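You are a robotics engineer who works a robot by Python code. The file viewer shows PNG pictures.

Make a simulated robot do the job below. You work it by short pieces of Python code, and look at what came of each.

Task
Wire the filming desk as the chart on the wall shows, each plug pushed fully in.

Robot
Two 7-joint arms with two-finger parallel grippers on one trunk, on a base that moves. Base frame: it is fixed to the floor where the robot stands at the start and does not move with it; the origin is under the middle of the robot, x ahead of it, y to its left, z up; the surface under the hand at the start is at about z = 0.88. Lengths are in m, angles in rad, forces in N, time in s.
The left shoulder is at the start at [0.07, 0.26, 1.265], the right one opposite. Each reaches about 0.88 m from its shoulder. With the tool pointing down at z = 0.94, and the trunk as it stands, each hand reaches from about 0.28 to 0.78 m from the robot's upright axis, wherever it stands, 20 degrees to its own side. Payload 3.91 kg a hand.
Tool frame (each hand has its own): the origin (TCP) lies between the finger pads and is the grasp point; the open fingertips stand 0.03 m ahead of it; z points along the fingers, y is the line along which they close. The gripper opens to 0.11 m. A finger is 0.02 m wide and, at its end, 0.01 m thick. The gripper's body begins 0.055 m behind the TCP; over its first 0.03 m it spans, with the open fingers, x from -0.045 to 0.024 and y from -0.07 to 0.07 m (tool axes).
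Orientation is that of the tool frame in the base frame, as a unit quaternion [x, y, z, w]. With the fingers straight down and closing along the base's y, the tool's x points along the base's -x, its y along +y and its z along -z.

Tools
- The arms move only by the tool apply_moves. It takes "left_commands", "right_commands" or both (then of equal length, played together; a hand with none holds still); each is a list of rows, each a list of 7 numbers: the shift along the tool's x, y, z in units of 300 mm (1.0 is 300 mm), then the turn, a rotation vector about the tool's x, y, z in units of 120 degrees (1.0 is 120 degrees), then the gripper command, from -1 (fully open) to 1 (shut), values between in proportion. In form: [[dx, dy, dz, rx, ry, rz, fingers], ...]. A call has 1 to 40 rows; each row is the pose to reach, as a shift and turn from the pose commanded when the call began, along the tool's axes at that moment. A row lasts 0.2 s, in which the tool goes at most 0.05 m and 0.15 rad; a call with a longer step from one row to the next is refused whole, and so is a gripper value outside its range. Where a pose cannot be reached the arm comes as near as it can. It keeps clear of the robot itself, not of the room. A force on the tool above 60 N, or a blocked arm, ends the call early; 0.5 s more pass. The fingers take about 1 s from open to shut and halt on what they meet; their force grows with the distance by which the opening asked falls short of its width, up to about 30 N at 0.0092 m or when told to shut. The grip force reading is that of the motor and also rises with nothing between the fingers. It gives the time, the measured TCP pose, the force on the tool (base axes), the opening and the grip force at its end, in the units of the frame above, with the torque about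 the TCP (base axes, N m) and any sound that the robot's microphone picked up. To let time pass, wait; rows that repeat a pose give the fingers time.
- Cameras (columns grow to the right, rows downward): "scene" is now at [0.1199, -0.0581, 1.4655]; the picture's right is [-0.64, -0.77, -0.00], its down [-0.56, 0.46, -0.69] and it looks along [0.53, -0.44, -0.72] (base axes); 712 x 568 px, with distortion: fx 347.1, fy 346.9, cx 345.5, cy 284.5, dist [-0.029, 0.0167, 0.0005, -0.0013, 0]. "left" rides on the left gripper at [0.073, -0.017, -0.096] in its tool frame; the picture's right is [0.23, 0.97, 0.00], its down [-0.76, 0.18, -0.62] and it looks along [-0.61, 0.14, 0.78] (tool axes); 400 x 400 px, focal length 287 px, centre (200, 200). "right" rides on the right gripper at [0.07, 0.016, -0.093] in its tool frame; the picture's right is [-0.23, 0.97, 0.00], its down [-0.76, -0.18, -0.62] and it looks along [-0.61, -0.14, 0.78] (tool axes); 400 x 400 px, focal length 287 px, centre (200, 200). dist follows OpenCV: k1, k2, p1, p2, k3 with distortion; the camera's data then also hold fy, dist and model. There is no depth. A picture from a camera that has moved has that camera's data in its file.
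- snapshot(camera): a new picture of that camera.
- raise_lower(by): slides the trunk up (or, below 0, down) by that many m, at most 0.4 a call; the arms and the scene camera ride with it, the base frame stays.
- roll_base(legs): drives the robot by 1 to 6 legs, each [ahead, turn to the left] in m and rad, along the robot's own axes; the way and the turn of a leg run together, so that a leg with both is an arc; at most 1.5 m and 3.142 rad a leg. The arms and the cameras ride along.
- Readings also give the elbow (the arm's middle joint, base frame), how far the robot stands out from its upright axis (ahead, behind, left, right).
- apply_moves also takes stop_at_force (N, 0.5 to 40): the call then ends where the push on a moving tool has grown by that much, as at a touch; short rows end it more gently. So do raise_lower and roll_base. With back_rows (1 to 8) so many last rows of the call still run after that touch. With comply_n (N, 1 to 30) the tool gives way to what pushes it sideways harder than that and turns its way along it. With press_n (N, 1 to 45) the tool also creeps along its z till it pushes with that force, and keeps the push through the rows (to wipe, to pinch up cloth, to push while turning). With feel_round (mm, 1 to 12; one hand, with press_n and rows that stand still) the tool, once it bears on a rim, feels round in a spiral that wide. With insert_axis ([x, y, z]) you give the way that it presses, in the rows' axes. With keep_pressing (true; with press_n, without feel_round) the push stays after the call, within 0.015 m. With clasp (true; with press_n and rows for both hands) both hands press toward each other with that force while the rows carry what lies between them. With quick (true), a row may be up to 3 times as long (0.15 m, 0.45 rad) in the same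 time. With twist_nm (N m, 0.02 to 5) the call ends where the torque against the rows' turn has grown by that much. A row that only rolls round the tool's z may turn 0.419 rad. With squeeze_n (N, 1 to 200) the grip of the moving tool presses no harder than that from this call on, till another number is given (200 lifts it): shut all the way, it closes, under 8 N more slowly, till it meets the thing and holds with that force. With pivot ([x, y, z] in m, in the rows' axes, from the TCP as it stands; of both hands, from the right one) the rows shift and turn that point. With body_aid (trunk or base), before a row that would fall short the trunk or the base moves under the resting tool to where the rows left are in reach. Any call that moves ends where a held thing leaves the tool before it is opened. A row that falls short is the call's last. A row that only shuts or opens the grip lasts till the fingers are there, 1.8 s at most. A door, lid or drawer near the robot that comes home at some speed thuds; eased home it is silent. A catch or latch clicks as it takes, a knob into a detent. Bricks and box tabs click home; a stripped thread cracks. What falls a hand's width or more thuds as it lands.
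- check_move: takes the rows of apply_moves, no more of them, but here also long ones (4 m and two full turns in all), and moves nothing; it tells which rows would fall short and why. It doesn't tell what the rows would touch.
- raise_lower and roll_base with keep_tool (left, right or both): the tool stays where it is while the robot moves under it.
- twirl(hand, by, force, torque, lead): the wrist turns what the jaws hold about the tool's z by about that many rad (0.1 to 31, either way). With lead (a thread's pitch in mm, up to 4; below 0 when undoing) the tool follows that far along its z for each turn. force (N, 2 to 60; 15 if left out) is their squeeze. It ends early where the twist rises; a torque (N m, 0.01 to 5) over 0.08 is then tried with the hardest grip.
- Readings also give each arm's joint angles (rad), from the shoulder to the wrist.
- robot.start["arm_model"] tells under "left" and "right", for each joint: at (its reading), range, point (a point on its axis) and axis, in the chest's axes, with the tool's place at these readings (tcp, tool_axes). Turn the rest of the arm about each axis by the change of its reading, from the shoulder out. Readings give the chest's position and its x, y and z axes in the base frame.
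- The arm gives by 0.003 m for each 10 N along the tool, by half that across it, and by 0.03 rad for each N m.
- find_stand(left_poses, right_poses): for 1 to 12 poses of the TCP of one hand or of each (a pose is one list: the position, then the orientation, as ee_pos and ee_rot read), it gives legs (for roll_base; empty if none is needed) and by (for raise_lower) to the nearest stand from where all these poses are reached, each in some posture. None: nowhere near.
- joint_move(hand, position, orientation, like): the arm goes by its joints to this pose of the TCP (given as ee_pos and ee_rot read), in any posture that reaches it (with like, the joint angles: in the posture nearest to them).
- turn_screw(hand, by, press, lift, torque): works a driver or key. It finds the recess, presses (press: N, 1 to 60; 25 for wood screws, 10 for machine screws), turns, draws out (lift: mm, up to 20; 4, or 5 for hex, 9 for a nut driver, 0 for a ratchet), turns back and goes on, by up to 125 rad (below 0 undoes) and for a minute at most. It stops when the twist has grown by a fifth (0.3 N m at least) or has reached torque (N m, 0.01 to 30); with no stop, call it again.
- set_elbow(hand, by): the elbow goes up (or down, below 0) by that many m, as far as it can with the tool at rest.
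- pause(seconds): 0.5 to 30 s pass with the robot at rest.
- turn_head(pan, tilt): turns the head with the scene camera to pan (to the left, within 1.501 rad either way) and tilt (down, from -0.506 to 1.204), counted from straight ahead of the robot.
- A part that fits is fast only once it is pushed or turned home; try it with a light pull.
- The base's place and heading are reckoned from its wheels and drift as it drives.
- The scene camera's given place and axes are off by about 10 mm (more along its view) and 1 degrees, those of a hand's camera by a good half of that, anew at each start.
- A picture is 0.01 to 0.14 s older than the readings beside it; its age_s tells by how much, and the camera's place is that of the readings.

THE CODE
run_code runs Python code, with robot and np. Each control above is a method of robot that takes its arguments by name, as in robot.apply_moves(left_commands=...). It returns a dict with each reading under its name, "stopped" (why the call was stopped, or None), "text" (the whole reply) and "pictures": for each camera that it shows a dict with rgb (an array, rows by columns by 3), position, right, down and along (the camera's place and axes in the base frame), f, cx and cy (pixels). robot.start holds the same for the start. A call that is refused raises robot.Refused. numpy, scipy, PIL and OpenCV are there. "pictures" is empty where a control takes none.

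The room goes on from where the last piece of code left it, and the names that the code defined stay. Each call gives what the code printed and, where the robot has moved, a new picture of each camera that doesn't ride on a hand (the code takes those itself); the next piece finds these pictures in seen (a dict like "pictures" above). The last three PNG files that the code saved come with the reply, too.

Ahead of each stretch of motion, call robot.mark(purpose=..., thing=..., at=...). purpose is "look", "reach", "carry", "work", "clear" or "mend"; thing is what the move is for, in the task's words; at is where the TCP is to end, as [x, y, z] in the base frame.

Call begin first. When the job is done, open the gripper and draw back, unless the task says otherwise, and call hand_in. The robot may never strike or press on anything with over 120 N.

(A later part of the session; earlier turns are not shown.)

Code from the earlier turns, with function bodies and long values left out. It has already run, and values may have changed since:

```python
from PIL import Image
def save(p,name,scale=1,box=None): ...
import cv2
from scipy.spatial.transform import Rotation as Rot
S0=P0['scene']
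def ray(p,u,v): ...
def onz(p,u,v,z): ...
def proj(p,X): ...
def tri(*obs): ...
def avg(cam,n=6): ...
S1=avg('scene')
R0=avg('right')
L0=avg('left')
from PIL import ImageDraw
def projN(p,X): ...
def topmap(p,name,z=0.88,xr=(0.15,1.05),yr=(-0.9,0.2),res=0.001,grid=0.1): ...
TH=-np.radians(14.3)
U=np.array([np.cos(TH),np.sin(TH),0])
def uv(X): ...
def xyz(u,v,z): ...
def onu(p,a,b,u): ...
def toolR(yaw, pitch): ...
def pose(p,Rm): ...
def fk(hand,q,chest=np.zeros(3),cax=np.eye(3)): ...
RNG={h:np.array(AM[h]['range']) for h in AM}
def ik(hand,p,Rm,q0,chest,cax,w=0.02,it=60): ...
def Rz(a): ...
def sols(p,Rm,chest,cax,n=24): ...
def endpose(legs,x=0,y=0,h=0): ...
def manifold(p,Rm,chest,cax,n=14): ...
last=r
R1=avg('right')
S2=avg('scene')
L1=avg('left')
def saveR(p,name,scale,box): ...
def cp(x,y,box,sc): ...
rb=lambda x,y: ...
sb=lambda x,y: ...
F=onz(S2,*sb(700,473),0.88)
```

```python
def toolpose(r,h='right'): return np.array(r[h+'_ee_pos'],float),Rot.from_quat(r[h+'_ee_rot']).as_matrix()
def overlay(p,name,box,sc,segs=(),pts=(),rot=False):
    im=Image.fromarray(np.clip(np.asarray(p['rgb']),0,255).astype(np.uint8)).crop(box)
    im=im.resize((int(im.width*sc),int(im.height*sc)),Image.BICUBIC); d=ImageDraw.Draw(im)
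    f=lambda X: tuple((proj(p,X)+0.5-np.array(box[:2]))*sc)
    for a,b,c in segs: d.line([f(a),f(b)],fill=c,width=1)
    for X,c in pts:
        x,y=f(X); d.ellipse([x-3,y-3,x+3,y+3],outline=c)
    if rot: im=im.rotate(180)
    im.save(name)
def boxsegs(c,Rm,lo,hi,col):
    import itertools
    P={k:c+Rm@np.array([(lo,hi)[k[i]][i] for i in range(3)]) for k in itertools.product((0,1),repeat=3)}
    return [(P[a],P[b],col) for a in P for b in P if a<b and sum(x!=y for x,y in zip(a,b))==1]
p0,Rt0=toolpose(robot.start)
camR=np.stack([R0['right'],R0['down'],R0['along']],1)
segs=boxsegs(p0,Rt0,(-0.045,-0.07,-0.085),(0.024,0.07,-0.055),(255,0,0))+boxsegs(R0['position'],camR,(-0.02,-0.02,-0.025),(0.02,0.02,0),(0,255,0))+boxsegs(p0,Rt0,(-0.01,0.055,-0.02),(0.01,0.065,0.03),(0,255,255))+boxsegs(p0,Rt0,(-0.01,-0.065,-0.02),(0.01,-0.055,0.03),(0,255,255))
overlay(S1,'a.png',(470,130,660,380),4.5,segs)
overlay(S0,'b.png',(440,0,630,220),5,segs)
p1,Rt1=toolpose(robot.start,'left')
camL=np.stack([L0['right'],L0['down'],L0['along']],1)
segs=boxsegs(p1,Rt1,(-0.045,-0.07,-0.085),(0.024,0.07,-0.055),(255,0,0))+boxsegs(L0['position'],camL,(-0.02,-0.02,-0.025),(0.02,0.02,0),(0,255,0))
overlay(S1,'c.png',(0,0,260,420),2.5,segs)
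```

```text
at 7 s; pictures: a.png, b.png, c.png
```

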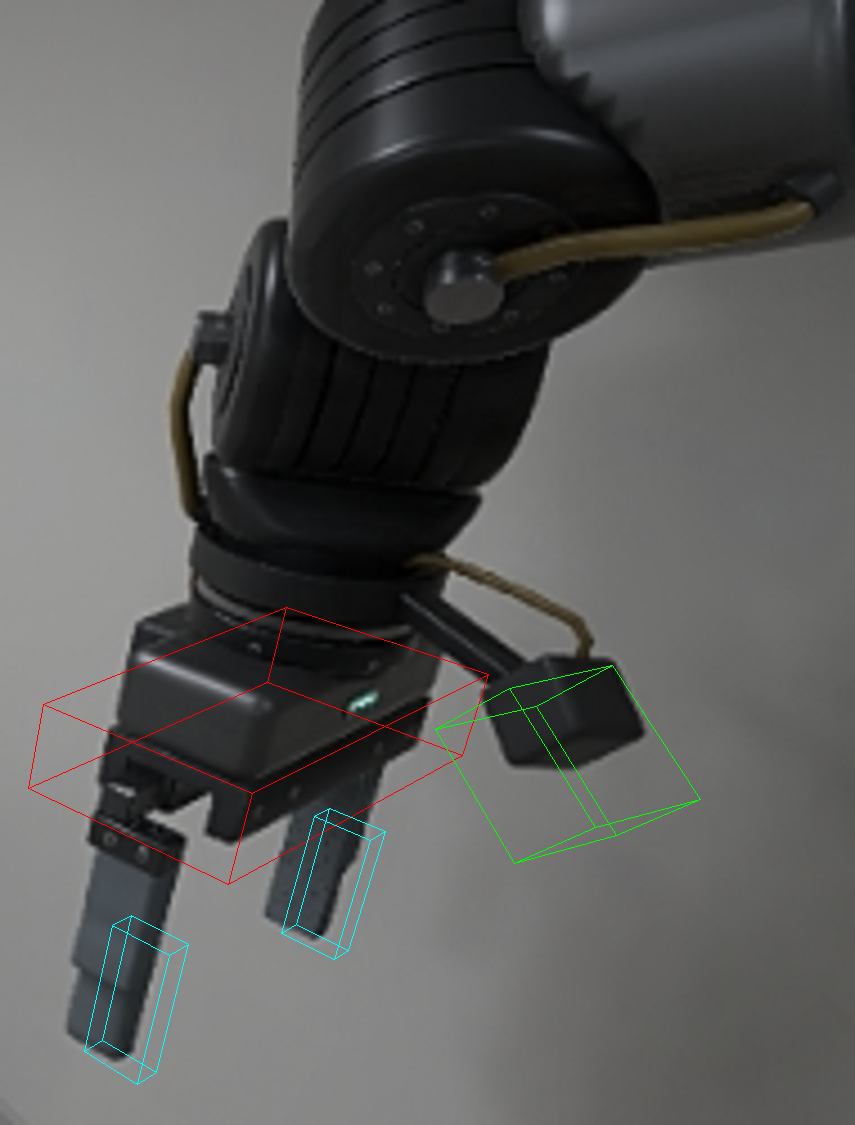

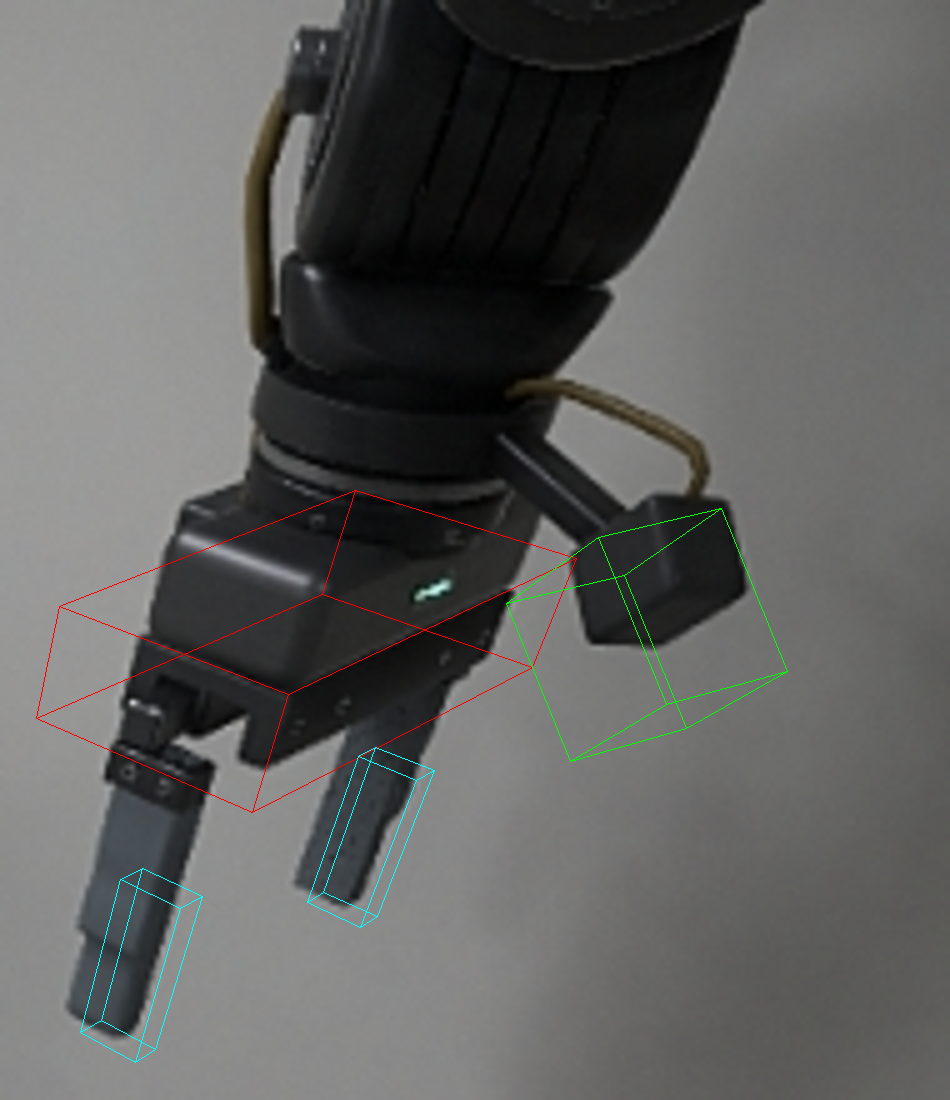

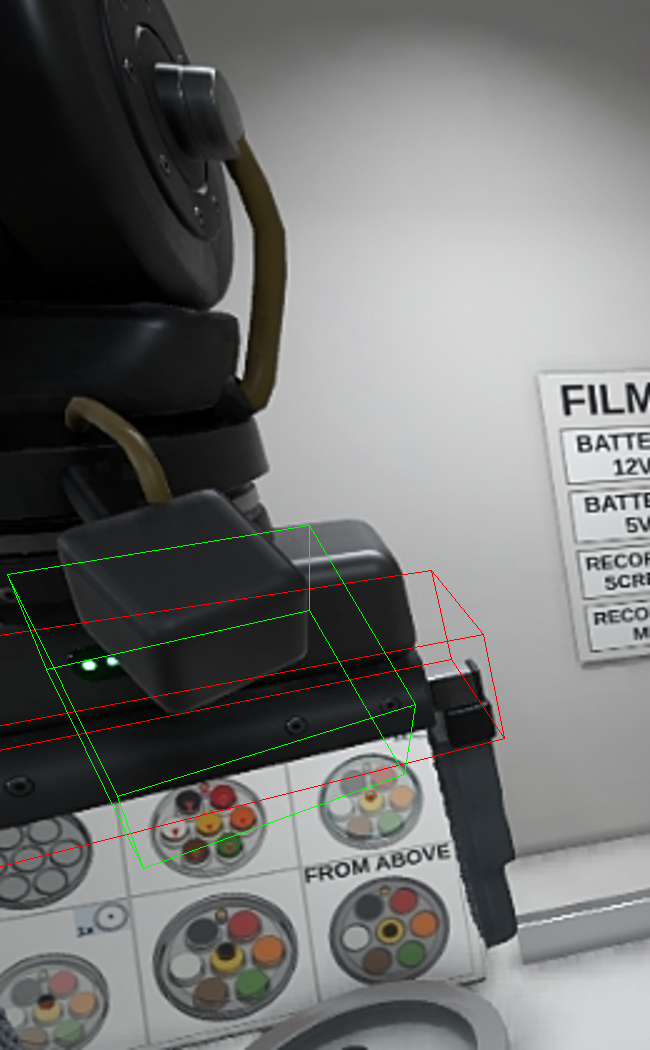

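```python
from scipy.interpolate import PchipInterpolator
from scipy.spatial.transform import Slerp, RotationSpline
D=np.radians
def TR(yaw,pitch,roll=0):
    Rm=toolR(TH+D(yaw),D(pitch))
    f=np.array([np.cos(TH+D(yaw)),np.sin(TH+D(yaw)),0])
    return Rot.from_rotvec(f*D(roll)).as_matrix()@Rm
def ypr(Rm):
    l=Rm[:,1]; yaw=np.arctan2(-l[0],l[1]); f=np.array([np.cos(yaw),np.sin(yaw),0])
    return np.round(np.degrees([(yaw-TH+np.pi)%(2*np.pi)-np.pi,np.arcsin(np.clip(Rm[:,2]@f,-1,1)),np.arcsin(l[2])]),2)
GR={'right':-1.0,'left':-1.0}
def gcmd(w): return float(np.clip(1-2*w/0.11,-1,1))
def path(wps,hand='right',vmax=0.04,wmax=0.125,ease=True,start=None,nmin=2):
    p0,R0_=start if start is not None else toolpose(last,hand)
    P=[p0]+[np.array(w[0],float) for w in wps]; Rs=[R0_]+[w[1] for w in wps]
    G=[GR[hand]]
    for w in wps: G.append(w[2] if len(w)>2 else G[-1])
    rs=Rot.from_matrix(np.array(Rs))
    d=[max(np.linalg.norm(P[i+1]-P[i])/vmax,(rs[i].inv()*rs[i+1]).magnitude()/wmax,1e-3) for i in range(len(wps))]
    t=np.r_[0,np.cumsum(d)]
    Pu=np.array([uv(x) for x in P])
    fp=PchipInterpolator(t,Pu) ; sl=Slerp(t,rs)
    tt=np.linspace(0,t[-1],400); pp=fp(tt); rr=sl(tt)
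    ds=np.maximum(np.linalg.norm(np.diff(pp,axis=0),axis=1)/vmax,(rr[:-1].inv()*rr[1:]).magnitude()/wmax)+1e-9
    s=np.r_[0,np.cumsum(ds)]; L=s[-1]
    if ease and L>2.5:
        n=int(np.ceil(L+1.0)); w=np.ones(n); w[0]=0.6; w[-1]=0.4
    else:
        n=max(nmin,int(np.ceil(L))); w=np.ones(n)
    ss=np.cumsum(w)/w.sum()*L; ts=np.clip(np.interp(ss,s,tt),0,t[-1])
    return [(xyz(*fp(x)),sl(x).as_matrix(),float(np.interp(x,t,G))) for x in ts]
def rows_of(ps,hand='right'):
    p0,R0_=toolpose(last,hand)
    return [list(map(float,R0_.T@(p-p0)/0.3))+list(map(float,Rot.from_matrix(R0_.T@Rm).as_rotvec()/D(120)))+[g] for p,Rm,g in ps]
OBS={'sidewall':((0,-0.7,0),(1.3,-0.578,3)),'backwall':((1.088,-1,0),(1.3,1,3)),
 'lightpanel':((0.745,-0.292,0.95),(0.787,-0.205,1.127)),'lightbase':((0.70,-0.297,0.88),(0.81,-0.205,0.955)),
 'mic':((0.808,-0.358,0.95),(0.848,-0.318,1.112)),'micbase':((0.77,-0.385,0.88),(0.885,-0.305,0.955)),
 'screen':((0.832,-0.555,0.97),(0.853,-0.415,1.068)),'monbase':((0.785,-0.56,0.88),(0.897,-0.425,0.955)),
 'rail':((0.898,-0.57,0.88),(0.919,0.06,0.929)),'rec':((0.975,-0.358,0.88),(1.085,-0.19,0.954)),'bat':((0.96,-0.52,0.88),(1.075,-0.394,0.954)),
 'tin':((0.44,0.055,0.88),(0.70,0.32,0.99)),'table':((0.39,-0.57,0.84),(1.1,0.75,0.879))}
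def bodypts(hand,p,Rm,pts,width):
    o={}
    def seg(a,b,n): return [a+(b-a)*t for t in np.linspace(0,1,n)]
    o['upper']=(seg(pts[2],pts[3],6),0.065); o['fore']=(seg(pts[3],pts[4],6),0.06); o['wrist']=(seg(pts[4],pts[5],3),0.05); o['flange']=(seg(pts[5],p-0.115*Rm[:,2],3),0.04)
    hw=max(0.05,width/2+0.017)
    o['body']=([p+Rm@np.array([x,y,z]) for x in(-0.025,0,0.025) for y in np.linspace(-hw,hw,6) for z in(-0.055,-0.1)],0.0)
    o['cam']=([p+Rm@np.array([0.082+(0.003 if hand=='left' else 0),0.018 if hand=='right' else -0.019,-0.107])],0.02)
    o['fing']=([p+Rm@np.array([x*(1 if z>0.005 else 1.2),s*(width/2+t*(0.01 if z>0.005 else 0.015)),z]) for x in(-0.01,0.01) for s in(-1,1) for t in(0,1) for z in(0.03,0.015,0,-0.015,-0.03,-0.05)],0.0)
    return o
def clear(hand,p,Rm,pts,width):
    res={}
    for k,(P,rad) in bodypts(hand,p,Rm,pts,width).items():
        P=np.array([uv(x) for x in P])
        for n,(lo,hi) in OBS.items():
            dd=np.maximum(np.array(lo)-P,P-np.array(hi)); dist=np.where((dd<0).all(1),dd.max(1),np.linalg.norm(np.maximum(dd,0),axis=1))
            res[k,n]=dist.min()-rad
    return res
def sim(ps,hand='right',thr=0.025,width=None,chest=None,cax=None,q=None):
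    q=np.array(last[hand+'_joint angles']) if q is None else q
    chest=np.array(last['chest position']) if chest is None else chest; cax=np.array(last['chest axes']).T if cax is None else cax
    worst={};emax=0
    for i,(p,Rm,g) in enumerate(ps):
        q,e,pts=ik(hand,p,Rm,q,chest,cax); emax=max(emax,e)
        for k,v in clear(hand,p,Rm,pts,(1-g)*0.055 if width is None else width).items():
            if v<worst.get(k,(9,))[0]: worst[k]=(round(float(v),3),i)
    print('sim rows',len(ps),'err %.4f'%emax,'q',np.round(q,2),'elbow',np.round(uv(pts[3]),3),{'-'.join(k):v for k,v in worst.items() if v[0]<thr})
    return q
def rep(r,hand='right'):
    p,Rm=toolpose(r,hand)
    print('t',r['clock'],'stop:',r['stopped'],'| tcp',uv(p),'ypr',ypr(Rm),'F',np.round(uv(np.array(r[hand+'_contact_force'])),1),'w',r[hand+'_width'],'gf',r[hand+'_finger_force'],'| q',np.round(r[hand+'_joint angles'],2),'elbow',np.round(uv(np.array(r[hand+'_elbow'])),3),'chest z',r['chest position'][2])
    known=('clock','left_','right_','trunk travel','robot x','stands out','chest','head pan')
    ex=[l for l in r['text'].split('\n') if not l.startswith(known) or 'mean' in l]
    if ex: print('   ',ex)
def run(ps,hand='right',**kw):
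    global last
    rows=rows_of(ps,hand)
    r=robot.apply_moves(**{hand+'_commands':rows},**kw); last=r; GR[hand]=ps[-1][2]; rep(r,hand); return r
def chk(ps,hand='right'):
    print(robot.check_move(**{hand+'_commands':rows_of(ps,hand)})['text'])
def mark(purpose,thing,p): robot.mark(purpose=purpose,thing=thing,at=[round(float(x),4) for x in p])
def tip2tcp(u,v,z,Rm,d=0.03): return xyz(u,v,z)-d*Rm[:,2]
Rp=TR(0,-10)
ps=path([(tip2tcp(0.925,-0.42,1.12,Rp),Rp,0.6),(tip2tcp(0.938,-0.46,1.0,Rp),Rp,1),(tip2tcp(0.938,-0.46,0.937,Rp),Rp,1),(tip2tcp(0.975,-0.46,0.937,Rp),Rp,1)])
sim(ps); chk(ps)
print(last['chest axes'],ypr(toolpose(last)[1]))
```

```text
sim rows 13 err 0.0775 q [-1.13  2.11 -0.    1.2  -0.55  0.64  2.19] elbow [ 0.786 -0.346  1.449] {'fing-bat': (-0.019, 12)}
right hand would fall short: row 10, 11, 12, 13 (row 10: joint 1 at its end (1 is at the shoulder); short by 0.014 m and 0.0 rad; another posture of the arm reaches the last pose; with body_aid the robot looks for a place from which the rows are in reach)
[[0.9964, 0.0846, -0.0004], [-0.0846, 0.9964, 0.0002], [0.0004, -0.0002, 1.0]] [19.23  0.    0.  ]
at 7 s; pictures: scene
```

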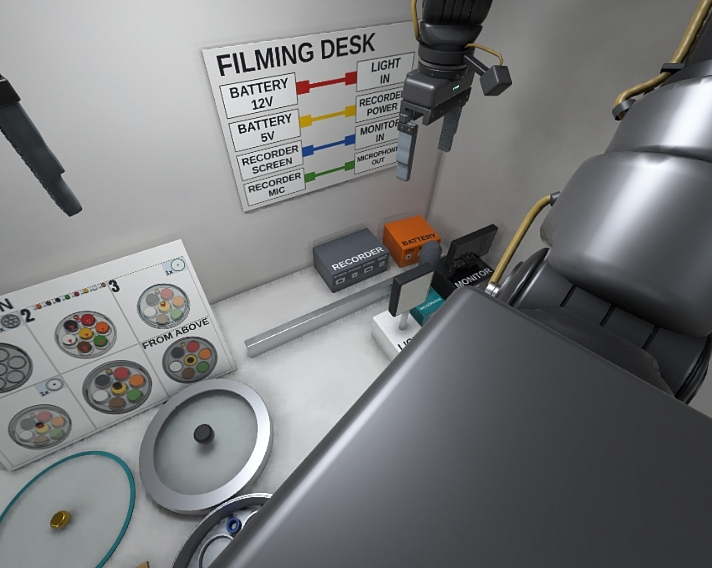

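```python
chest0=np.array(last['chest position']);cax0=np.array(last['chest axes']).T
def show(p,Rm,chest,cax,seeds=([1.6,1.0,-2.1,1.2,-0.7,0.2,2.0],[1.9,1.0,-2.45,1.2,-0.5,0.3,2.2],[1.0,1.2,-1.2,1.0,-1.0,0.0,1.6]),width=0.0):
    for s in seeds:
        q,e,pts=ik('right',p,Rm,s,chest,cax,it=80)
        c=clear('right',p,Rm,pts,width)
        print('   e %.4f'%e,np.round(q,2),np.round(uv(pts[3]),2),{'-'.join(k):round(v,3) for k,v in c.items() if v<0.035 and k[0]!='fing'})
for cz in (1.384,1.33,1.28):
  for fw in (0,0.035):
    ch=chest0+cax0[:,0]*fw; ch[2]=cz; print('cz',cz,'fw',fw)
    show(tip2tcp(0.975,-0.46,0.937,Rp),Rp,ch,cax0)
    Rq=TR(0,-7); show(tip2tcp(0.968,-0.49,0.91,Rq),Rq,ch,cax0)
```

```text
cz 1.384 fw 0
   e 0.0047 [ 1.26  0.84 -2.55  0.29 -0.93  1.01  1.74] [ 0.81 -0.29  1.28] {'fore-backwall': np.float64(0.024), 'wrist-backwall': np.float64(0.03)}
   e 0.0047 [ 1.26  0.84 -2.55  0.29 -0.93  1.01  1.74] [ 0.81 -0.29  1.28] {'fore-backwall': np.float64(0.024), 'wrist-backwall': np.float64(0.03)}
   e 0.0047 [ 1.26  0.84 -2.55  0.29 -0.93  1.01  1.74] [ 0.81 -0.29  1.28] {'fore-backwall': np.float64(0.024), 'wrist-backwall': np.float64(0.03)}
   e 0.0025 [ 1.11  0.86 -2.55  0.18 -0.69  1.09  1.89] [ 0.79 -0.31  1.25] {'cam-screen': np.float64(0.03)}
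   e 0.0025 [ 1.11  0.86 -2.55  0.18 -0.69  1.09  1.89] [ 0.79 -0.31  1.25] {'cam-screen': np.float64(0.03)}
   e 0.0025 [ 1.11  0.86 -2.55  0.18 -0.69  1.09  1.89] [ 0.79 -0.31  1.25] {'cam-screen': np.float64(0.03)}
cz 1.384 fw 0.035
   e 0.0002 [ 1.4   0.99 -2.45  0.6  -0.97  0.75  1.73] [ 0.82 -0.33  1.32] {'fore-backwall': np.float64(0.013), 'wrist-backwall': np.float64(0.023), 'flange-backwall': np.float64(0.035)}
   e 0.0002 [ 1.44  1.   -2.55  0.67 -0.88  0.76  1.82] [ 0.82 -0.33  1.33] {'fore-backwall': np.float64(0.018), 'wrist-backwall': np.float64(0.025), 'flange-backwall': np.float64(0.035)}
   e 0.0003 [ 1.26  0.92 -2.27  0.33 -1.16  0.77  1.49] [ 0.83 -0.3   1.29] {'fore-backwall': np.float64(0.001), 'wrist-backwall': np.float64(0.011)}
   e 0.0001 [ 1.28  1.02 -2.44  0.54 -0.8   0.79  1.78] [ 0.81 -0.34  1.3 ] {'cam-screen': np.float64(0.03)}
   e 0.0002 [ 1.33  1.03 -2.55  0.61 -0.7   0.79  1.88] [ 0.81 -0.34  1.31] {'cam-screen': np.float64(0.03)}
   e 0.0002 [ 1.15  0.94 -2.28  0.3  -0.97  0.84  1.59] [ 0.82 -0.32  1.27] {'fore-backwall': np.float64(0.028), 'cam-screen': np.float64(0.03)}
cz 1.33 fw 0
   e 0.0023 [ 1.42  0.87 -2.55  0.35 -1.14  0.94  1.58] [ 0.82 -0.3   1.27] {'fore-backwall': np.float64(0.01), 'wrist-backwall': np.float64(0.02)}
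   e 0.0023 [ 1.42  0.87 -2.55  0.35 -1.14  0.94  1.58] [ 0.82 -0.3   1.27] {'fore-backwall': np.float64(0.01), 'wrist-backwall': np.float64(0.02)}
   e 0.0023 [ 1.42  0.87 -2.55  0.35 -1.14  0.94  1.58] [ 0.82 -0.3   1.27] {'fore-backwall': np.float64(0.01), 'wrist-backwall': np.float64(0.02)}
   e 0.0002 [ 1.37  0.94 -2.55  0.4  -0.93  0.93  1.7 ] [ 0.8  -0.32  1.26] {'cam-screen': np.float64(0.03)}
   e 0.0003 [ 1.37  0.94 -2.55  0.4  -0.93  0.93  1.7 ] [ 0.8  -0.32  1.26] {'cam-screen': np.float64(0.03)}
   e 0.0002 [ 1.32  0.91 -2.52  0.3  -0.98  0.98  1.65] [ 0.8  -0.32  1.24] {'fore-backwall': np.float64(0.033), 'cam-screen': np.float64(0.03)}
cz 1.33 fw 0.035
   e 0.0001 [ 1.59  1.05 -2.46  0.7  -1.14  0.65  1.64] [ 0.82 -0.34  1.31] {'fore-backwall': np.float64(0.007), 'wrist-backwall': np.float64(0.017), 'flange-backwall': np.float64(0.035)}
   e 0.0001 [ 1.63  1.05 -2.55  0.75 -1.08  0.68  1.7 ] [ 0.82 -0.34  1.32] {'fore-backwall': np.float64(0.011), 'wrist-backwall': np.float64(0.021), 'flange-backwall': np.float64(0.035)}
   e 0.0002 [ 1.38  0.97 -2.07  0.33 -1.41  0.53  1.3 ] [ 0.83 -0.32  1.27] {'fore-backwall': np.float64(-0.007), 'wrist-backwall': np.float64(0.003)}
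   e 0.0002 [ 1.5   1.1  -2.44  0.67 -1.    0.67  1.65] [ 0.81 -0.36  1.29] {'fore-backwall': np.float64(0.03), 'cam-screen': np.float64(0.03)}
   e 0.0001 [ 1.55  1.1  -2.55  0.72 -0.92  0.7   1.73] [ 0.81 -0.36  1.3 ] {'fore-backwall': np.float64(0.034), 'cam-screen': np.float64(0.03)}
   e 0.0002 [ 1.29  1.01 -2.1   0.32 -1.26  0.63  1.33] [ 0.82 -0.33  1.25] {'fore-backwall': np.float64(0.015), 'wrist-backwall': np.float64(0.025), 'cam-screen': np.float64(0.03)}
cz 1.28 fw 0
   e 0.0028 [ 1.56  0.9  -2.55  0.39 -1.31  0.87  1.45] [ 0.82 -0.31  1.25] {'fore-backwall': np.float64(0.002), 'wrist-backwall': np.float64(0.012)}
   e 0.0028 [ 1.56  0.9  -2.55  0.39 -1.31  0.87  1.45] [ 0.82 -0.31  1.25] {'fore-backwall': np.float64(0.002), 'wrist-backwall': np.float64(0.012)}
   e 0.0028 [ 1.56  0.9  -2.55  0.39 -1.31  0.87  1.45] [ 0.82 -0.31  1.25] {'fore-backwall': np.float64(0.002), 'wrist-backwall': np.float64(0.012)}
   e 0.0002 [ 1.53  0.97 -2.55  0.45 -1.13  0.86  1.55] [ 0.8  -0.33  1.25] {'fore-backwall': np.float64(0.026), 'cam-screen': np.float64(0.03)}
   e 0.0002 [ 1.53  0.97 -2.55  0.45 -1.13  0.86  1.55] [ 0.8  -0.33  1.25] {'fore-backwall': np.float64(0.026), 'cam-screen': np.float64(0.03)}
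   e 0.0002 [ 1.47  0.94 -2.52  0.35 -1.18  0.9   1.48] [ 0.81 -0.32  1.23] {'fore-backwall': np.float64(0.022), 'wrist-backwall': np.float64(0.032), 'cam-screen': np.float64(0.03)}
cz 1.28 fw 0.035
   e 0.0002 [ 1.75  1.08 -2.47  0.74 -1.29  0.6   1.56] [ 0.81 -0.35  1.29] {'fore-backwall': np.float64(0.003), 'wrist-backwall': np.float64(0.013), 'flange-backwall': np.float64(0.035)}
   e 0.0002 [ 1.78  1.08 -2.55  0.77 -1.24  0.63  1.6 ] [ 0.81 -0.35  1.3 ] {'fore-backwall': np.float64(0.005), 'wrist-backwall': np.float64(0.015)}
   e 0.0003 [ 1.62  1.08 -2.18  0.58 -1.45  0.45  1.39] [ 0.82 -0.35  1.27] {'fore-backwall': np.float64(-0.003), 'wrist-backwall': np.float64(0.007)}
   e 0.0001 [ 1.68  1.14 -2.45  0.72 -1.17  0.6   1.56] [ 0.8  -0.37  1.27] {'fore-backwall': np.float64(0.025), 'wrist-backwall': np.float64(0.035), 'cam-screen': np.float64(0.03)}
   e 0.0002 [ 1.72  1.13 -2.55  0.76 -1.11  0.63  1.61] [ 0.8  -0.37  1.28] {'fore-backwall': np.float64(0.028), 'cam-screen': np.float64(0.03)}
   e 0.0003 [ 1.42  1.07 -1.93  0.36 -1.44  0.38  1.21] [ 0.82 -0.34  1.24] {'fore-backwall': np.float64(0.015), 'wrist-backwall': np.float64(0.025), 'cam-screen': np.float64(0.03)}
at 7 s; pictures: none, as the robot has not moved
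```

```python
ch=chest0+cax0[:,0]*0.04
Rv=TR(0,0); pv=tip2tcp(0.92,-0.42,1.17,Rv)
for s in ([1.6,1.0,-2.1,1.2,-0.7,0.2,2.0],[2.0,1.2,-2.4,1.2,-0.9,0.3,2.0],[2.3,1.2,-2.4,1.2,-0.9,0.6,2.0]):
    qv,e,pts=ik('right',pv,Rv,s,ch,cax0,it=80); print(e,np.round(qv,2),uv(pts[3]))
    q0=np.array(last['right_joint angles']); worst={}
    for t in np.linspace(0,1,11):
        p,Rm,pts=fk('right',q0+(qv-q0)*t,ch,cax0); c=clear('right',p,Rm,pts,0.11); k=min(c,key=c.get)
        print('   ',np.round(uv(p),3),ypr(Rm),np.round(uv(pts[3]),2),k,round(c[k],3))
```

```text
0.06368525605335697 [ 2.41  1.34 -2.55  1.32 -1.45  0.21  1.81] [ 0.728  -0.4227  1.4437]
    [ 0.873 -0.273  1.322] [19.23 -0.04  0.03] [ 0.64 -0.35  1.65] ('upper', 'sidewall') 0.162
    [ 0.863 -0.34   1.314] [8.3  5.36 3.77] [ 0.6  -0.4   1.62] ('upper', 'sidewall') 0.114
    [ 0.849 -0.388  1.283] [-0.09  7.71  9.21] [ 0.57 -0.44  1.57] ('upper', 'sidewall') 0.077
    [ 0.841 -0.414  1.236] [-5.89  7.41 14.78] [ 0.55 -0.46  1.51] ('upper', 'sidewall') 0.05
    [ 0.841 -0.418  1.185] [-9.2   5.4  19.33] [ 0.56 -0.48  1.46] ('upper', 'sidewall') 0.036
    [ 0.852 -0.406  1.139] [-10.1   2.8  22.1] [ 0.58 -0.48  1.42] ('fing', 'screen') 0.018
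    [ 0.871 -0.389  1.106] [-8.84  0.58 22.65] [ 0.61 -0.48  1.39] ('fing', 'screen') -0.0
    [ 0.895 -0.374  1.09 ] [-6.06 -0.7  20.74] [ 0.65 -0.47  1.38] ('fing', 'screen') 0.023
    [ 0.922 -0.37   1.093] [-2.83 -0.97 16.29] [ 0.69 -0.45  1.38] ('fing', 'screen') 0.054
    [ 0.948 -0.383  1.116] [-0.42 -0.4   9.52] [ 0.71 -0.44  1.41] ('upper', 'sidewall') 0.077
    [ 0.969 -0.414  1.16 ] [0.01 0.92 0.98] [ 0.73 -0.42  1.44] ('fore', 'backwall') 0.067
0.06368525605335719 [ 2.41  1.34 -2.55  1.32 -1.45  0.21  1.81] [ 0.728  -0.4227  1.4437]
    [ 0.873 -0.273  1.322] [19.23 -0.04  0.03] [ 0.64 -0.35  1.65] ('upper', 'sidewall') 0.162
    [ 0.863 -0.34   1.314] [8.3  5.36 3.77] [ 0.6  -0.4   1.62] ('upper', 'sidewall') 0.114
    [ 0.849 -0.388  1.283] [-0.09  7.71  9.21] [ 0.57 -0.44  1.57] ('upper', 'sidewall') 0.077
    [ 0.841 -0.414  1.236] [-5.89  7.41 14.78] [ 0.55 -0.46  1.51] ('upper', 'sidewall') 0.05
    [ 0.841 -0.418  1.185] [-9.2   5.4  19.33] [ 0.56 -0.48  1.46] ('upper', 'sidewall') 0.036
    [ 0.852 -0.406  1.139] [-10.1   2.8  22.1] [ 0.58 -0.48  1.42] ('fing', 'screen') 0.018
    [ 0.871 -0.389  1.106] [-8.84  0.58 22.65] [ 0.61 -0.48  1.39] ('fing', 'screen') -0.0
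    [ 0.895 -0.374  1.09 ] [-6.06 -0.7  20.74] [ 0.65 -0.47  1.38] ('fing', 'screen') 0.023
    [ 0.922 -0.37   1.093] [-2.83 -0.97 16.29] [ 0.69 -0.45  1.38] ('fing', 'screen') 0.054
    [ 0.948 -0.383  1.116] [-0.42 -0.4   9.52] [ 0.71 -0.44  1.41] ('upper', 'sidewall') 0.077
    [ 0.969 -0.414  1.16 ] [0.01 0.92 0.98] [ 0.73 -0.42  1.44] ('fore', 'backwall') 0.067
0.06368525605335676 [ 2.41  1.34 -2.55  1.32 -1.45  0.21  1.81] [ 0.728  -0.4227  1.4437]
    [ 0.873 -0.273  1.322] [19.23 -0.04  0.03] [ 0.64 -0.35  1.65] ('upper', 'sidewall') 0.162
    [ 0.863 -0.34   1.314] [8.3  5.36 3.77] [ 0.6  -0.4   1.62] ('upper', 'sidewall') 0.114
    [ 0.849 -0.388  1.283] [-0.09  7.71  9.21] [ 0.57 -0.44  1.57] ('upper', 'sidewall') 0.077
    [ 0.841 -0.414  1.236] [-5.89  7.41 14.78] [ 0.55 -0.46  1.51] ('upper', 'sidewall') 0.05
    [ 0.841 -0.418  1.185] [-9.2   5.4  19.33] [ 0.56 -0.48  1.46] ('upper', 'sidewall') 0.036
    [ 0.852 -0.406  1.139] [-10.1   2.8  22.1] [ 0.58 -0.48  1.42] ('fing', 'screen') 0.018
    [ 0.871 -0.389  1.106] [-8.84  0.58 22.65] [ 0.61 -0.48  1.39] ('fing', 'screen') -0.0
    [ 0.895 -0.374  1.09 ] [-6.06 -0.7  20.74] [ 0.65 -0.47  1.38] ('fing', 'screen') 0.023
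    [ 0.922 -0.37   1.093] [-2.83 -0.97 16.29] [ 0.69 -0.45  1.38] ('fing', 'screen') 0.054
    [ 0.948 -0.383  1.116] [-0.42 -0.4   9.52] [ 0.71 -0.44  1.41] ('upper', 'sidewall') 0.077
    [ 0.969 -0.414  1.16 ] [0.01 0.92 0.98] [ 0.73 -0.42  1.44] ('fore', 'backwall') 0.067
at 7 s; pictures: none, as the robot has not moved
```

```python
def track(wps,chest,cax,q,start,width=0.0,label=''):
    ps=path(wps,start=start); worst={};emax=0; q1=9
    for i,(p,Rm,g) in enumerate(ps):
        q,e,pts=ik('right',p,Rm,q,chest,cax); emax=max(emax,e); q1=min(q1,np.min(np.minimum(q-RNG['right'][:,0],RNG['right'][:,1]-q)))
        for k,v in clear('right',p,Rm,pts,width).items():
            if k[0] not in('fing','cam','body'): worst[k]=min(worst.get(k,9),v)
    k=min(worst,key=worst.get)
    print('   ',label,'err %.3f'%emax,'marg %.2f'%q1,np.round(q,2),np.round(uv(pts[3]),2),k,round(worst[k],3))
    return q,(ps[-1][0],ps[-1][1])
def W(u,v,z,yaw,pit): 
    Rm=TR(yaw,pit); return (tip2tcp(u,v,z,Rm),Rm)
for (su,sv,sh,sz) in [(0.375,0.112,19,1.26),(0.375,0.112,19,1.20),(0.36,0.10,30,1.26),(0.36,0.10,30,1.20),(0.33,0.08,40,1.26)]:
    print('stand',su,sv,sh,sz)
    chest=xyz(su,sv,sz);cax=Rz(TH+D(sh)); q=np.array(last['right_joint angles']); p,Rm,_=fk('right',q,chest,cax); stt=(p,Rm)
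    q,stt=track([W(0.92,-0.42,1.15,0,0),W(0.94,-0.46,0.94,0,-5),W(0.975,-0.46,0.94,0,-5)],chest,cax,q,stt,label='push')
    q,stt=track([W(0.965,-0.49,0.91,0,-5)],chest,cax,q,stt,label='5v  ')
    q,stt=track([W(0.95,-0.49,1.1,0,-5),W(0.95,-0.21,1.1,0,0),W(0.96,-0.21,0.91,0,0)],chest,cax,q,stt,label='pow ')
    q,stt=track([W(0.95,-0.3,1.15,0,0),W(0.7,-0.39,1.15,0,15),W(0.76,-0.49,0.91,0,20)],chest,cax,q,stt,label='mon ')
    q,stt=track([W(0.69,-0.43,0.885,0,20)],chest,cax,q,stt,label='red ')
```

```text
stand 0.375 0.112 19 1.26
    push err 0.000 marg 0.21 [-0.91  2.08 -0.04  1.18 -0.77  0.67  2.01] [ 0.79 -0.37  1.35] ('wrist', 'backwall') 0.044
    5v   err 0.000 marg 0.13 [-1.02  2.04 -0.02  1.09 -0.7   0.7   1.98] [ 0.79 -0.38  1.32] ('wrist', 'sidewall') 0.038
    pow  err 0.000 marg 0.18 [-0.97  2.25  0.28  1.83 -0.72  0.17  2.67] [ 0.83 -0.31  1.37] ('wrist', 'sidewall') 0.038
    mon  err 0.000 marg 0.11 [ 1.56  2.23 -1.85  1.94 -0.95 -0.1   1.57] [ 0.43 -0.48  1.25] ('fore', 'sidewall') 0.02
    red  err 0.000 marg 0.16 [ 1.59  2.4  -1.99  2.19 -0.89 -0.26  1.56] [ 0.37 -0.46  1.24] ('fore', 'sidewall') 0.036
stand 0.375 0.112 19 1.2
    push err 0.000 marg 0.17 [-0.73  2.13 -0.14  1.2  -0.87  0.73  1.96] [ 0.78 -0.36  1.33] ('wrist', 'backwall') 0.044
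    5v   err 0.000 marg 0.34 [-0.81  2.08 -0.14  1.13 -0.81  0.74  1.92] [ 0.78 -0.38  1.3 ] ('wrist', 'sidewall') 0.038
    pow  err 0.000 marg 0.19 [-0.79  2.25  0.25  1.88 -0.81  0.26  2.68] [ 0.8  -0.32  1.35] ('wrist', 'sidewall') 0.038
    mon  err 0.000 marg 0.05 [ 1.51  2.25 -1.61  1.99 -1.13 -0.02  1.64] [ 0.43 -0.48  1.21] ('fore', 'sidewall') 0.026
    red  err 0.000 marg 0.13 [ 1.55  2.44 -1.73  2.28 -1.08 -0.15  1.69] [ 0.36 -0.45  1.2 ] ('upper', 'sidewall') 0.043
stand 0.36 0.1 30 1.26
    push err 0.000 marg 0.21 [-0.35  1.79 -0.29  1.11 -1.15  0.48  1.72] [ 0.78 -0.39  1.32] ('fore', 'backwall') 0.033
    5v   err 0.000 marg 0.35 [-0.5   1.74 -0.26  1.   -1.06  0.53  1.67] [ 0.78 -0.39  1.3 ] ('fore', 'backwall') 0.037
    pow  err 0.000 marg 0.02 [-0.7   1.89  0.17  1.89 -0.97  0.07  2.58] [ 0.82 -0.35  1.34] ('wrist', 'sidewall') 0.038
    mon  err 0.035 marg 0.02 [ 1.9   2.53 -1.69  1.85 -1.36 -0.18  1.37] [ 0.43 -0.44  1.16] ('fore', 'sidewall') 0.014
    red  err 0.000 marg 0.02 [ 1.31  2.55 -2.14  2.15 -0.49 -0.17  1.51] [ 0.41 -0.44  1.32] ('fore', 'sidewall') 0.04
stand 0.36 0.1 30 1.2
    push err 0.000 marg 0.18 [-0.24  1.93 -0.49  1.18 -1.09  0.62  1.78] [ 0.78 -0.37  1.31] ('fore', 'backwall') 0.038
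    5v   err 0.000 marg 0.40 [-0.27  1.87 -0.53  1.09 -1.04  0.63  1.72] [ 0.78 -0.38  1.29] ('wrist', 'sidewall') 0.038
    pow  err 0.000 marg 0.14 [-0.44  1.97  0.01  1.94 -1.02  0.18  2.61] [ 0.8  -0.35  1.32] ('wrist', 'sidewall') 0.038
    mon  err 0.052 marg 0.02 [ 1.7   2.51 -1.56  1.92 -1.35 -0.04  1.5 ] [ 0.43 -0.45  1.16] ('fore', 'sidewall') 0.024
    red  err 0.028 marg 0.02 [ 1.    2.54 -2.04  2.23 -0.31 -0.07  1.62] [ 0.45 -0.42  1.35] ('fore', 'sidewall') 0.04
stand 0.33 0.08 40 1.26
    push err 0.000 marg 0.21 [ 0.37  1.79 -1.1   1.04 -1.11  0.54  1.69] [ 0.79 -0.37  1.32] ('fore', 'backwall') 0.033
    5v   err 0.000 marg 0.41 [ 0.39  1.74 -1.26  0.94 -1.    0.61  1.66] [ 0.79 -0.37  1.29] ('fore', 'backwall') 0.037
    pow  err 0.000 marg 0.06 [ 0.31  1.72 -0.71  1.85 -1.15  0.03  2.48] [ 0.8  -0.36  1.3 ] ('wrist', 'sidewall') 0.038
    mon  err 0.090 marg 0.02 [ 1.21  2.52 -2.09  1.87 -0.44  0.08  1.6 ] [ 0.49 -0.44  1.35] ('fore', 'sidewall') 0.028
    red  err 0.000 marg 0.02 [ 1.11  2.55 -2.37  2.11 -0.11 -0.1   1.56] [ 0.48 -0.43  1.37] ('fore', 'sidewall') 0.05
at 7 s; pictures: none, as the robot has not moved
```

```python
Rp=TR(0,-5)
mark('reach','battery (ease it back from the rail to make room for the plugs)',tip2tcp(0.935,-0.44,1.10,Rp))
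last=robot.roll_base(legs=[[0.04,0.0]]); rep(last); print(last['robot x, y, heading'])
VIEWS={}
def look(name,cam='right',n=5):
    p=avg(cam,n); p['tool']=toolpose(last,cam); p['width']=last[cam+'_width']; VIEWS[name]=p; return p
look('a1')
ps=path([(tip2tcp(0.935,-0.44,1.25,Rp),Rp,gcmd(0.07))]); sim(ps); run(ps)
look('a2')
last=robot.raise_lower(by=-0.15); rep(last)
p=look('a3'); save(p,'r.png',2.5)
```

```text
t 8.9 stop: None | tcp [ 0.879  -0.2742  1.3219] ypr [19.23 -0.23  0.01] F [ 1.1 -0.3 -0.7] w 0.1098 gf 0.2 | q [ 0.    2.37 -0.13  2.05 -1.04  0.63  2.17] elbow [ 0.641 -0.352  1.653] chest z 1.3844
[0.3909, 0.0181, 0.085]
sim rows 6 err 0.0001 q [-0.31  2.27 -0.35  1.39 -1.06  0.8   1.89] elbow [ 0.722 -0.353  1.6  ] {}
t 11.3 stop: None | tcp [ 0.9309 -0.4418  1.2791] ypr [ 0.27 -4.87  0.21] F [-0.1 -0.2  0.1] w 0.0703 gf 0.1 | q [-0.3   2.26 -0.34  1.4  -1.08  0.79  1.89] elbow [ 0.714 -0.357  1.597] chest z 1.3835
    ["right joints allow a turn about the tool's z of: [1.222, -5.411]"]
t 13.7 stop: None | tcp [ 0.9304 -0.4408  1.1289] ypr [ 0.16 -4.87  0.2 ] F [ 0.3 -0.8  0.4] w 0.0703 gf 0.0 | q [-0.3   2.27 -0.36  1.41 -1.04  0.8   1.91] elbow [ 0.714 -0.359  1.453] chest z 1.2371
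at 14 s; pictures: scene, r.png
```

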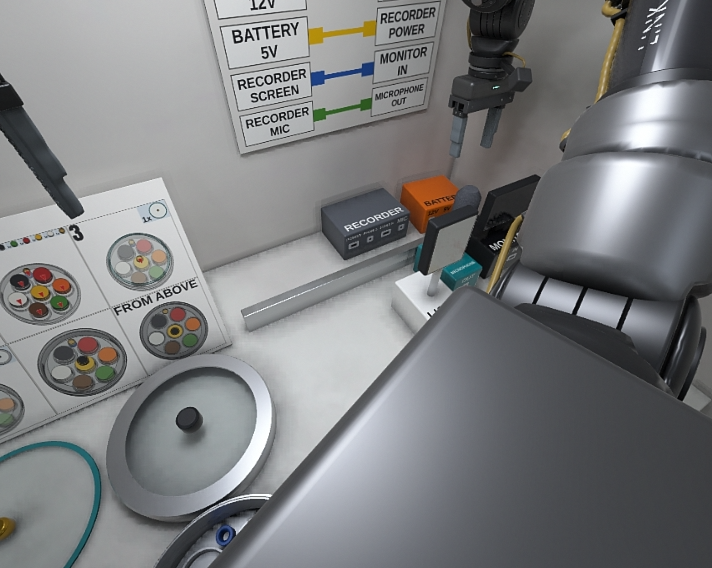

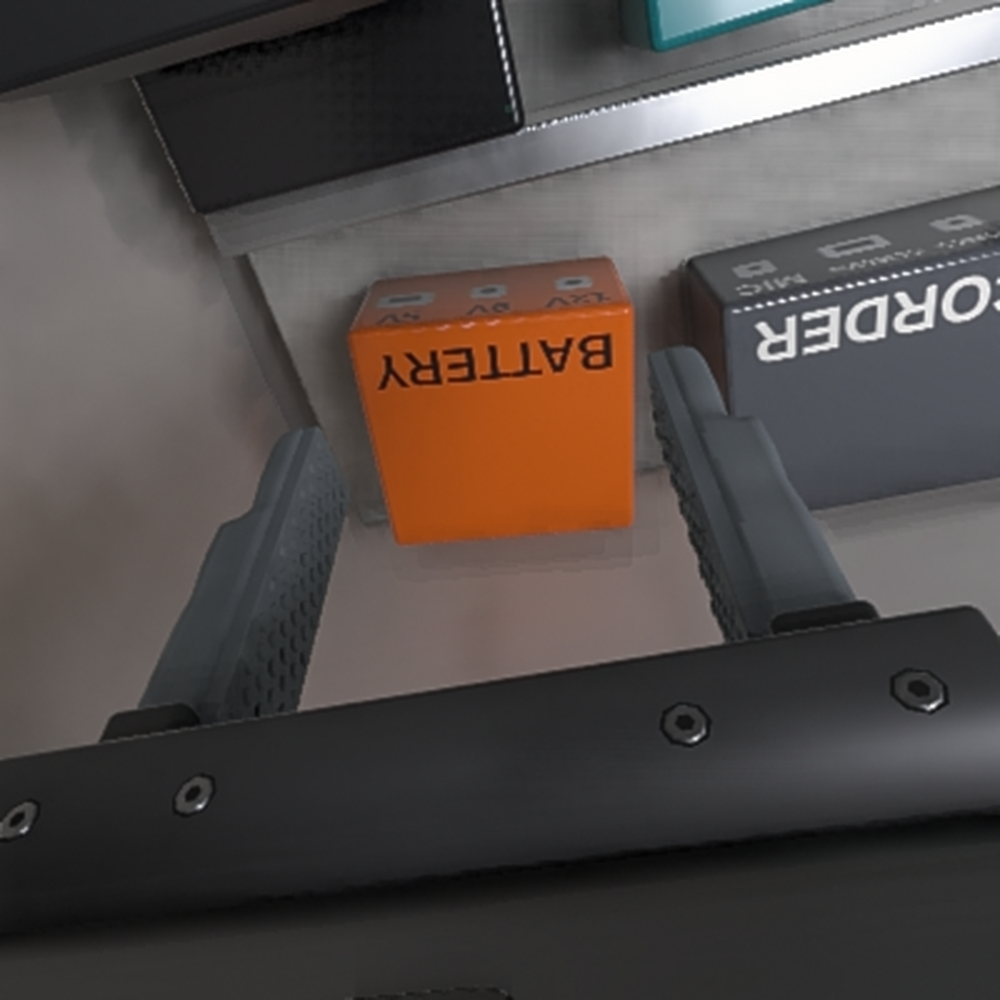

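```python
def gridsave(p,name,box,sc,step=10,gain=1.0,gamma=1.0):
    a=np.clip(np.asarray(p['rgb'],float)*gain,0,255); a=255*(a/255)**gamma
    im=Image.fromarray(a.astype(np.uint8)).crop(box)
    im=im.resize((int(im.width*sc),int(im.height*sc)),Image.BICUBIC); im.save(name)
gridsave(VIEWS['a1'],'a.png',(30,10,280,190),5)
gridsave(VIEWS['a2'],'b.png',(130,20,380,200),5)
gridsave(VIEWS['a3'],'c.png',(130,50,400,230),5)
```

```text
at 14 s; pictures: a.png, b.png, c.png
```

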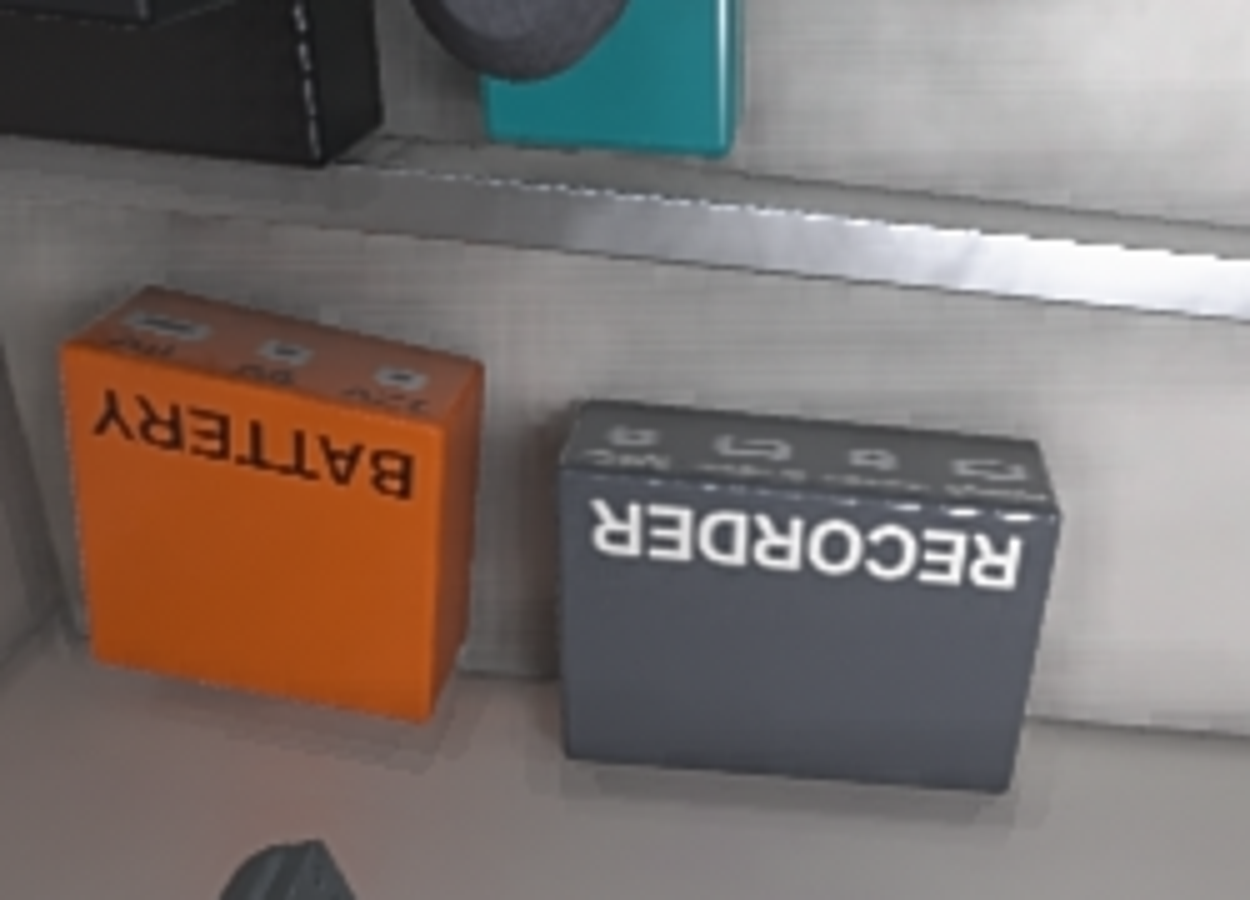

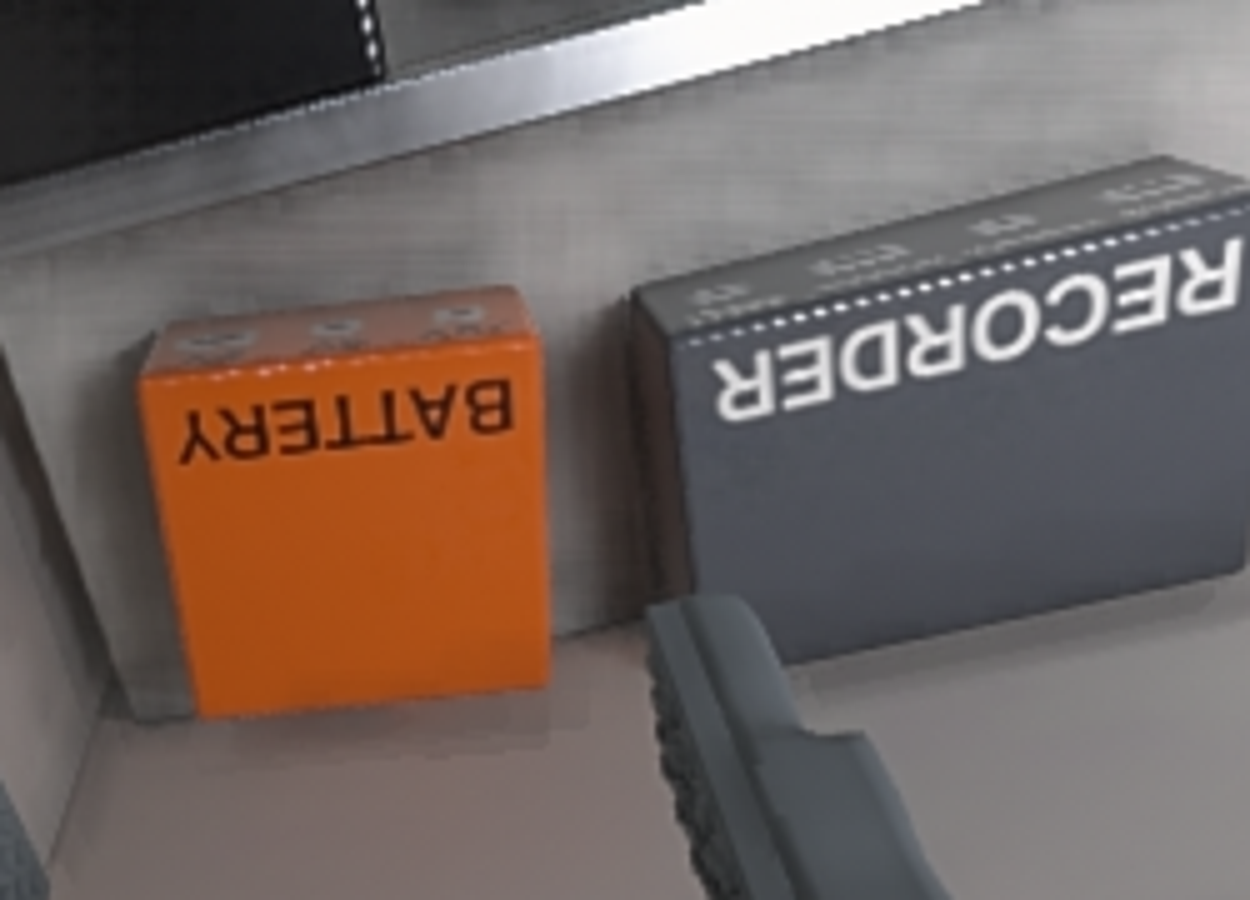

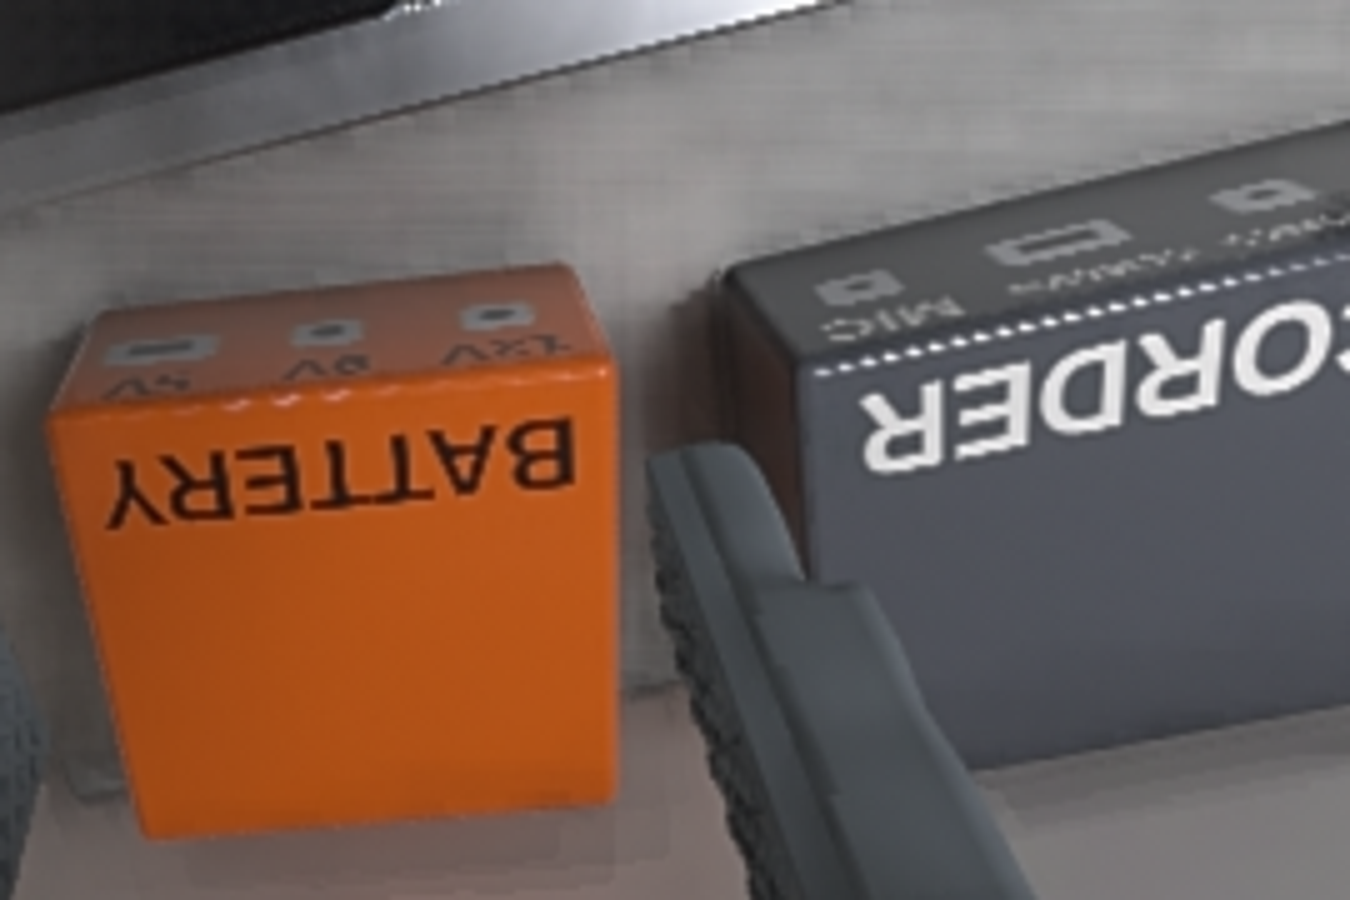

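```python
OB=[]  # (view, point name, px)
def addobs(view,box,sc,d):
    for n,(x,y) in d.items(): OB.append((view,n,np.array([box[0]+x/sc,box[1]+y/sc])))
addobs('a1',(30,10),5,{'5v0':(165,324),'9v0':(285,352),'12v0':(402,377),'mic0':(634,436),'scr0':(753,447),'pho0':(872,459),'pow0':(991,470),'bbl0':(430,724),'bbr0':(90,661),'rbl0':(1010,795),'bflb0':(483,361),'bfrb0':(148,286),'B0':(411,498),'Y0':(93,435),'O0':(831,545)})
addobs('a2',(130,20),5,{'5v0':(217,341),'9v0':(337,328),'12v0':(458,315),'mic0':(715,296),'scr0':(858,259),'pho0':(1003,223),'pow0':(1153,187),'bbl0':(551,688),'bbr0':(197,720),'rbl0':(1247,568),'bflb0':(514,283),'bfrb0':(166,321),'B0':(514,429),'Y0':(180,464),'O0':(1006,321)})
addobs('a3',(130,50),5,{'5v0':(162,349),'9v0':(328,332),'12v0':(495,315),'mic0':(858,288),'scr0':(1058,243),'pho0':(1262,196),'bbl0':(616,803),'bbr0':(141,840),'bflb0':(570,261),'bfrb0':(100,311),'B0':(576,484),'Y0':(107,528),'O0':(1284,349)})
gridsave(VIEWS['a1'],'a.png',(60,110,340,230),4.5,gamma=0.7)
gridsave(VIEWS['a3'],'b.png',(60,110,340,230),4.5,gamma=0.7)
def cam_of(p,d):
    Rc=np.stack([p['right'],p['down'],p['along']],1); u,_,vt=np.linalg.svd(Rc); Rc=u@vt
    return np.array(p['position'])+Rc@d[:3], Rc@cv2.Rodrigues(np.array(d[3:6],float))[0]
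def pj(p,d,X):
    o,Rc=cam_of(p,d); c=Rc.T@(X-o); return np.array([p['cx']+p['f']*c[0]/c[2],p['cy']+p['f']*c[1]/c[2]])
for k,p in VIEWS.items():
    t,Rt=p['tool']; o,Rc=cam_of(p,np.zeros(6)); print(k,Rt.T@(o-t),Rot.from_matrix(Rt.T@Rc).as_rotvec())
```

```text
a1 [ 0.0701  0.017  -0.0913] [-0.4795 -0.6002  1.7247]
a2 [ 0.0707  0.0171 -0.0922] [-0.4774 -0.6029  1.725 ]
a3 [ 0.0694  0.0159 -0.0926] [-0.4799 -0.6015  1.7243]
at 14 s; pictures: a.png, b.png
```

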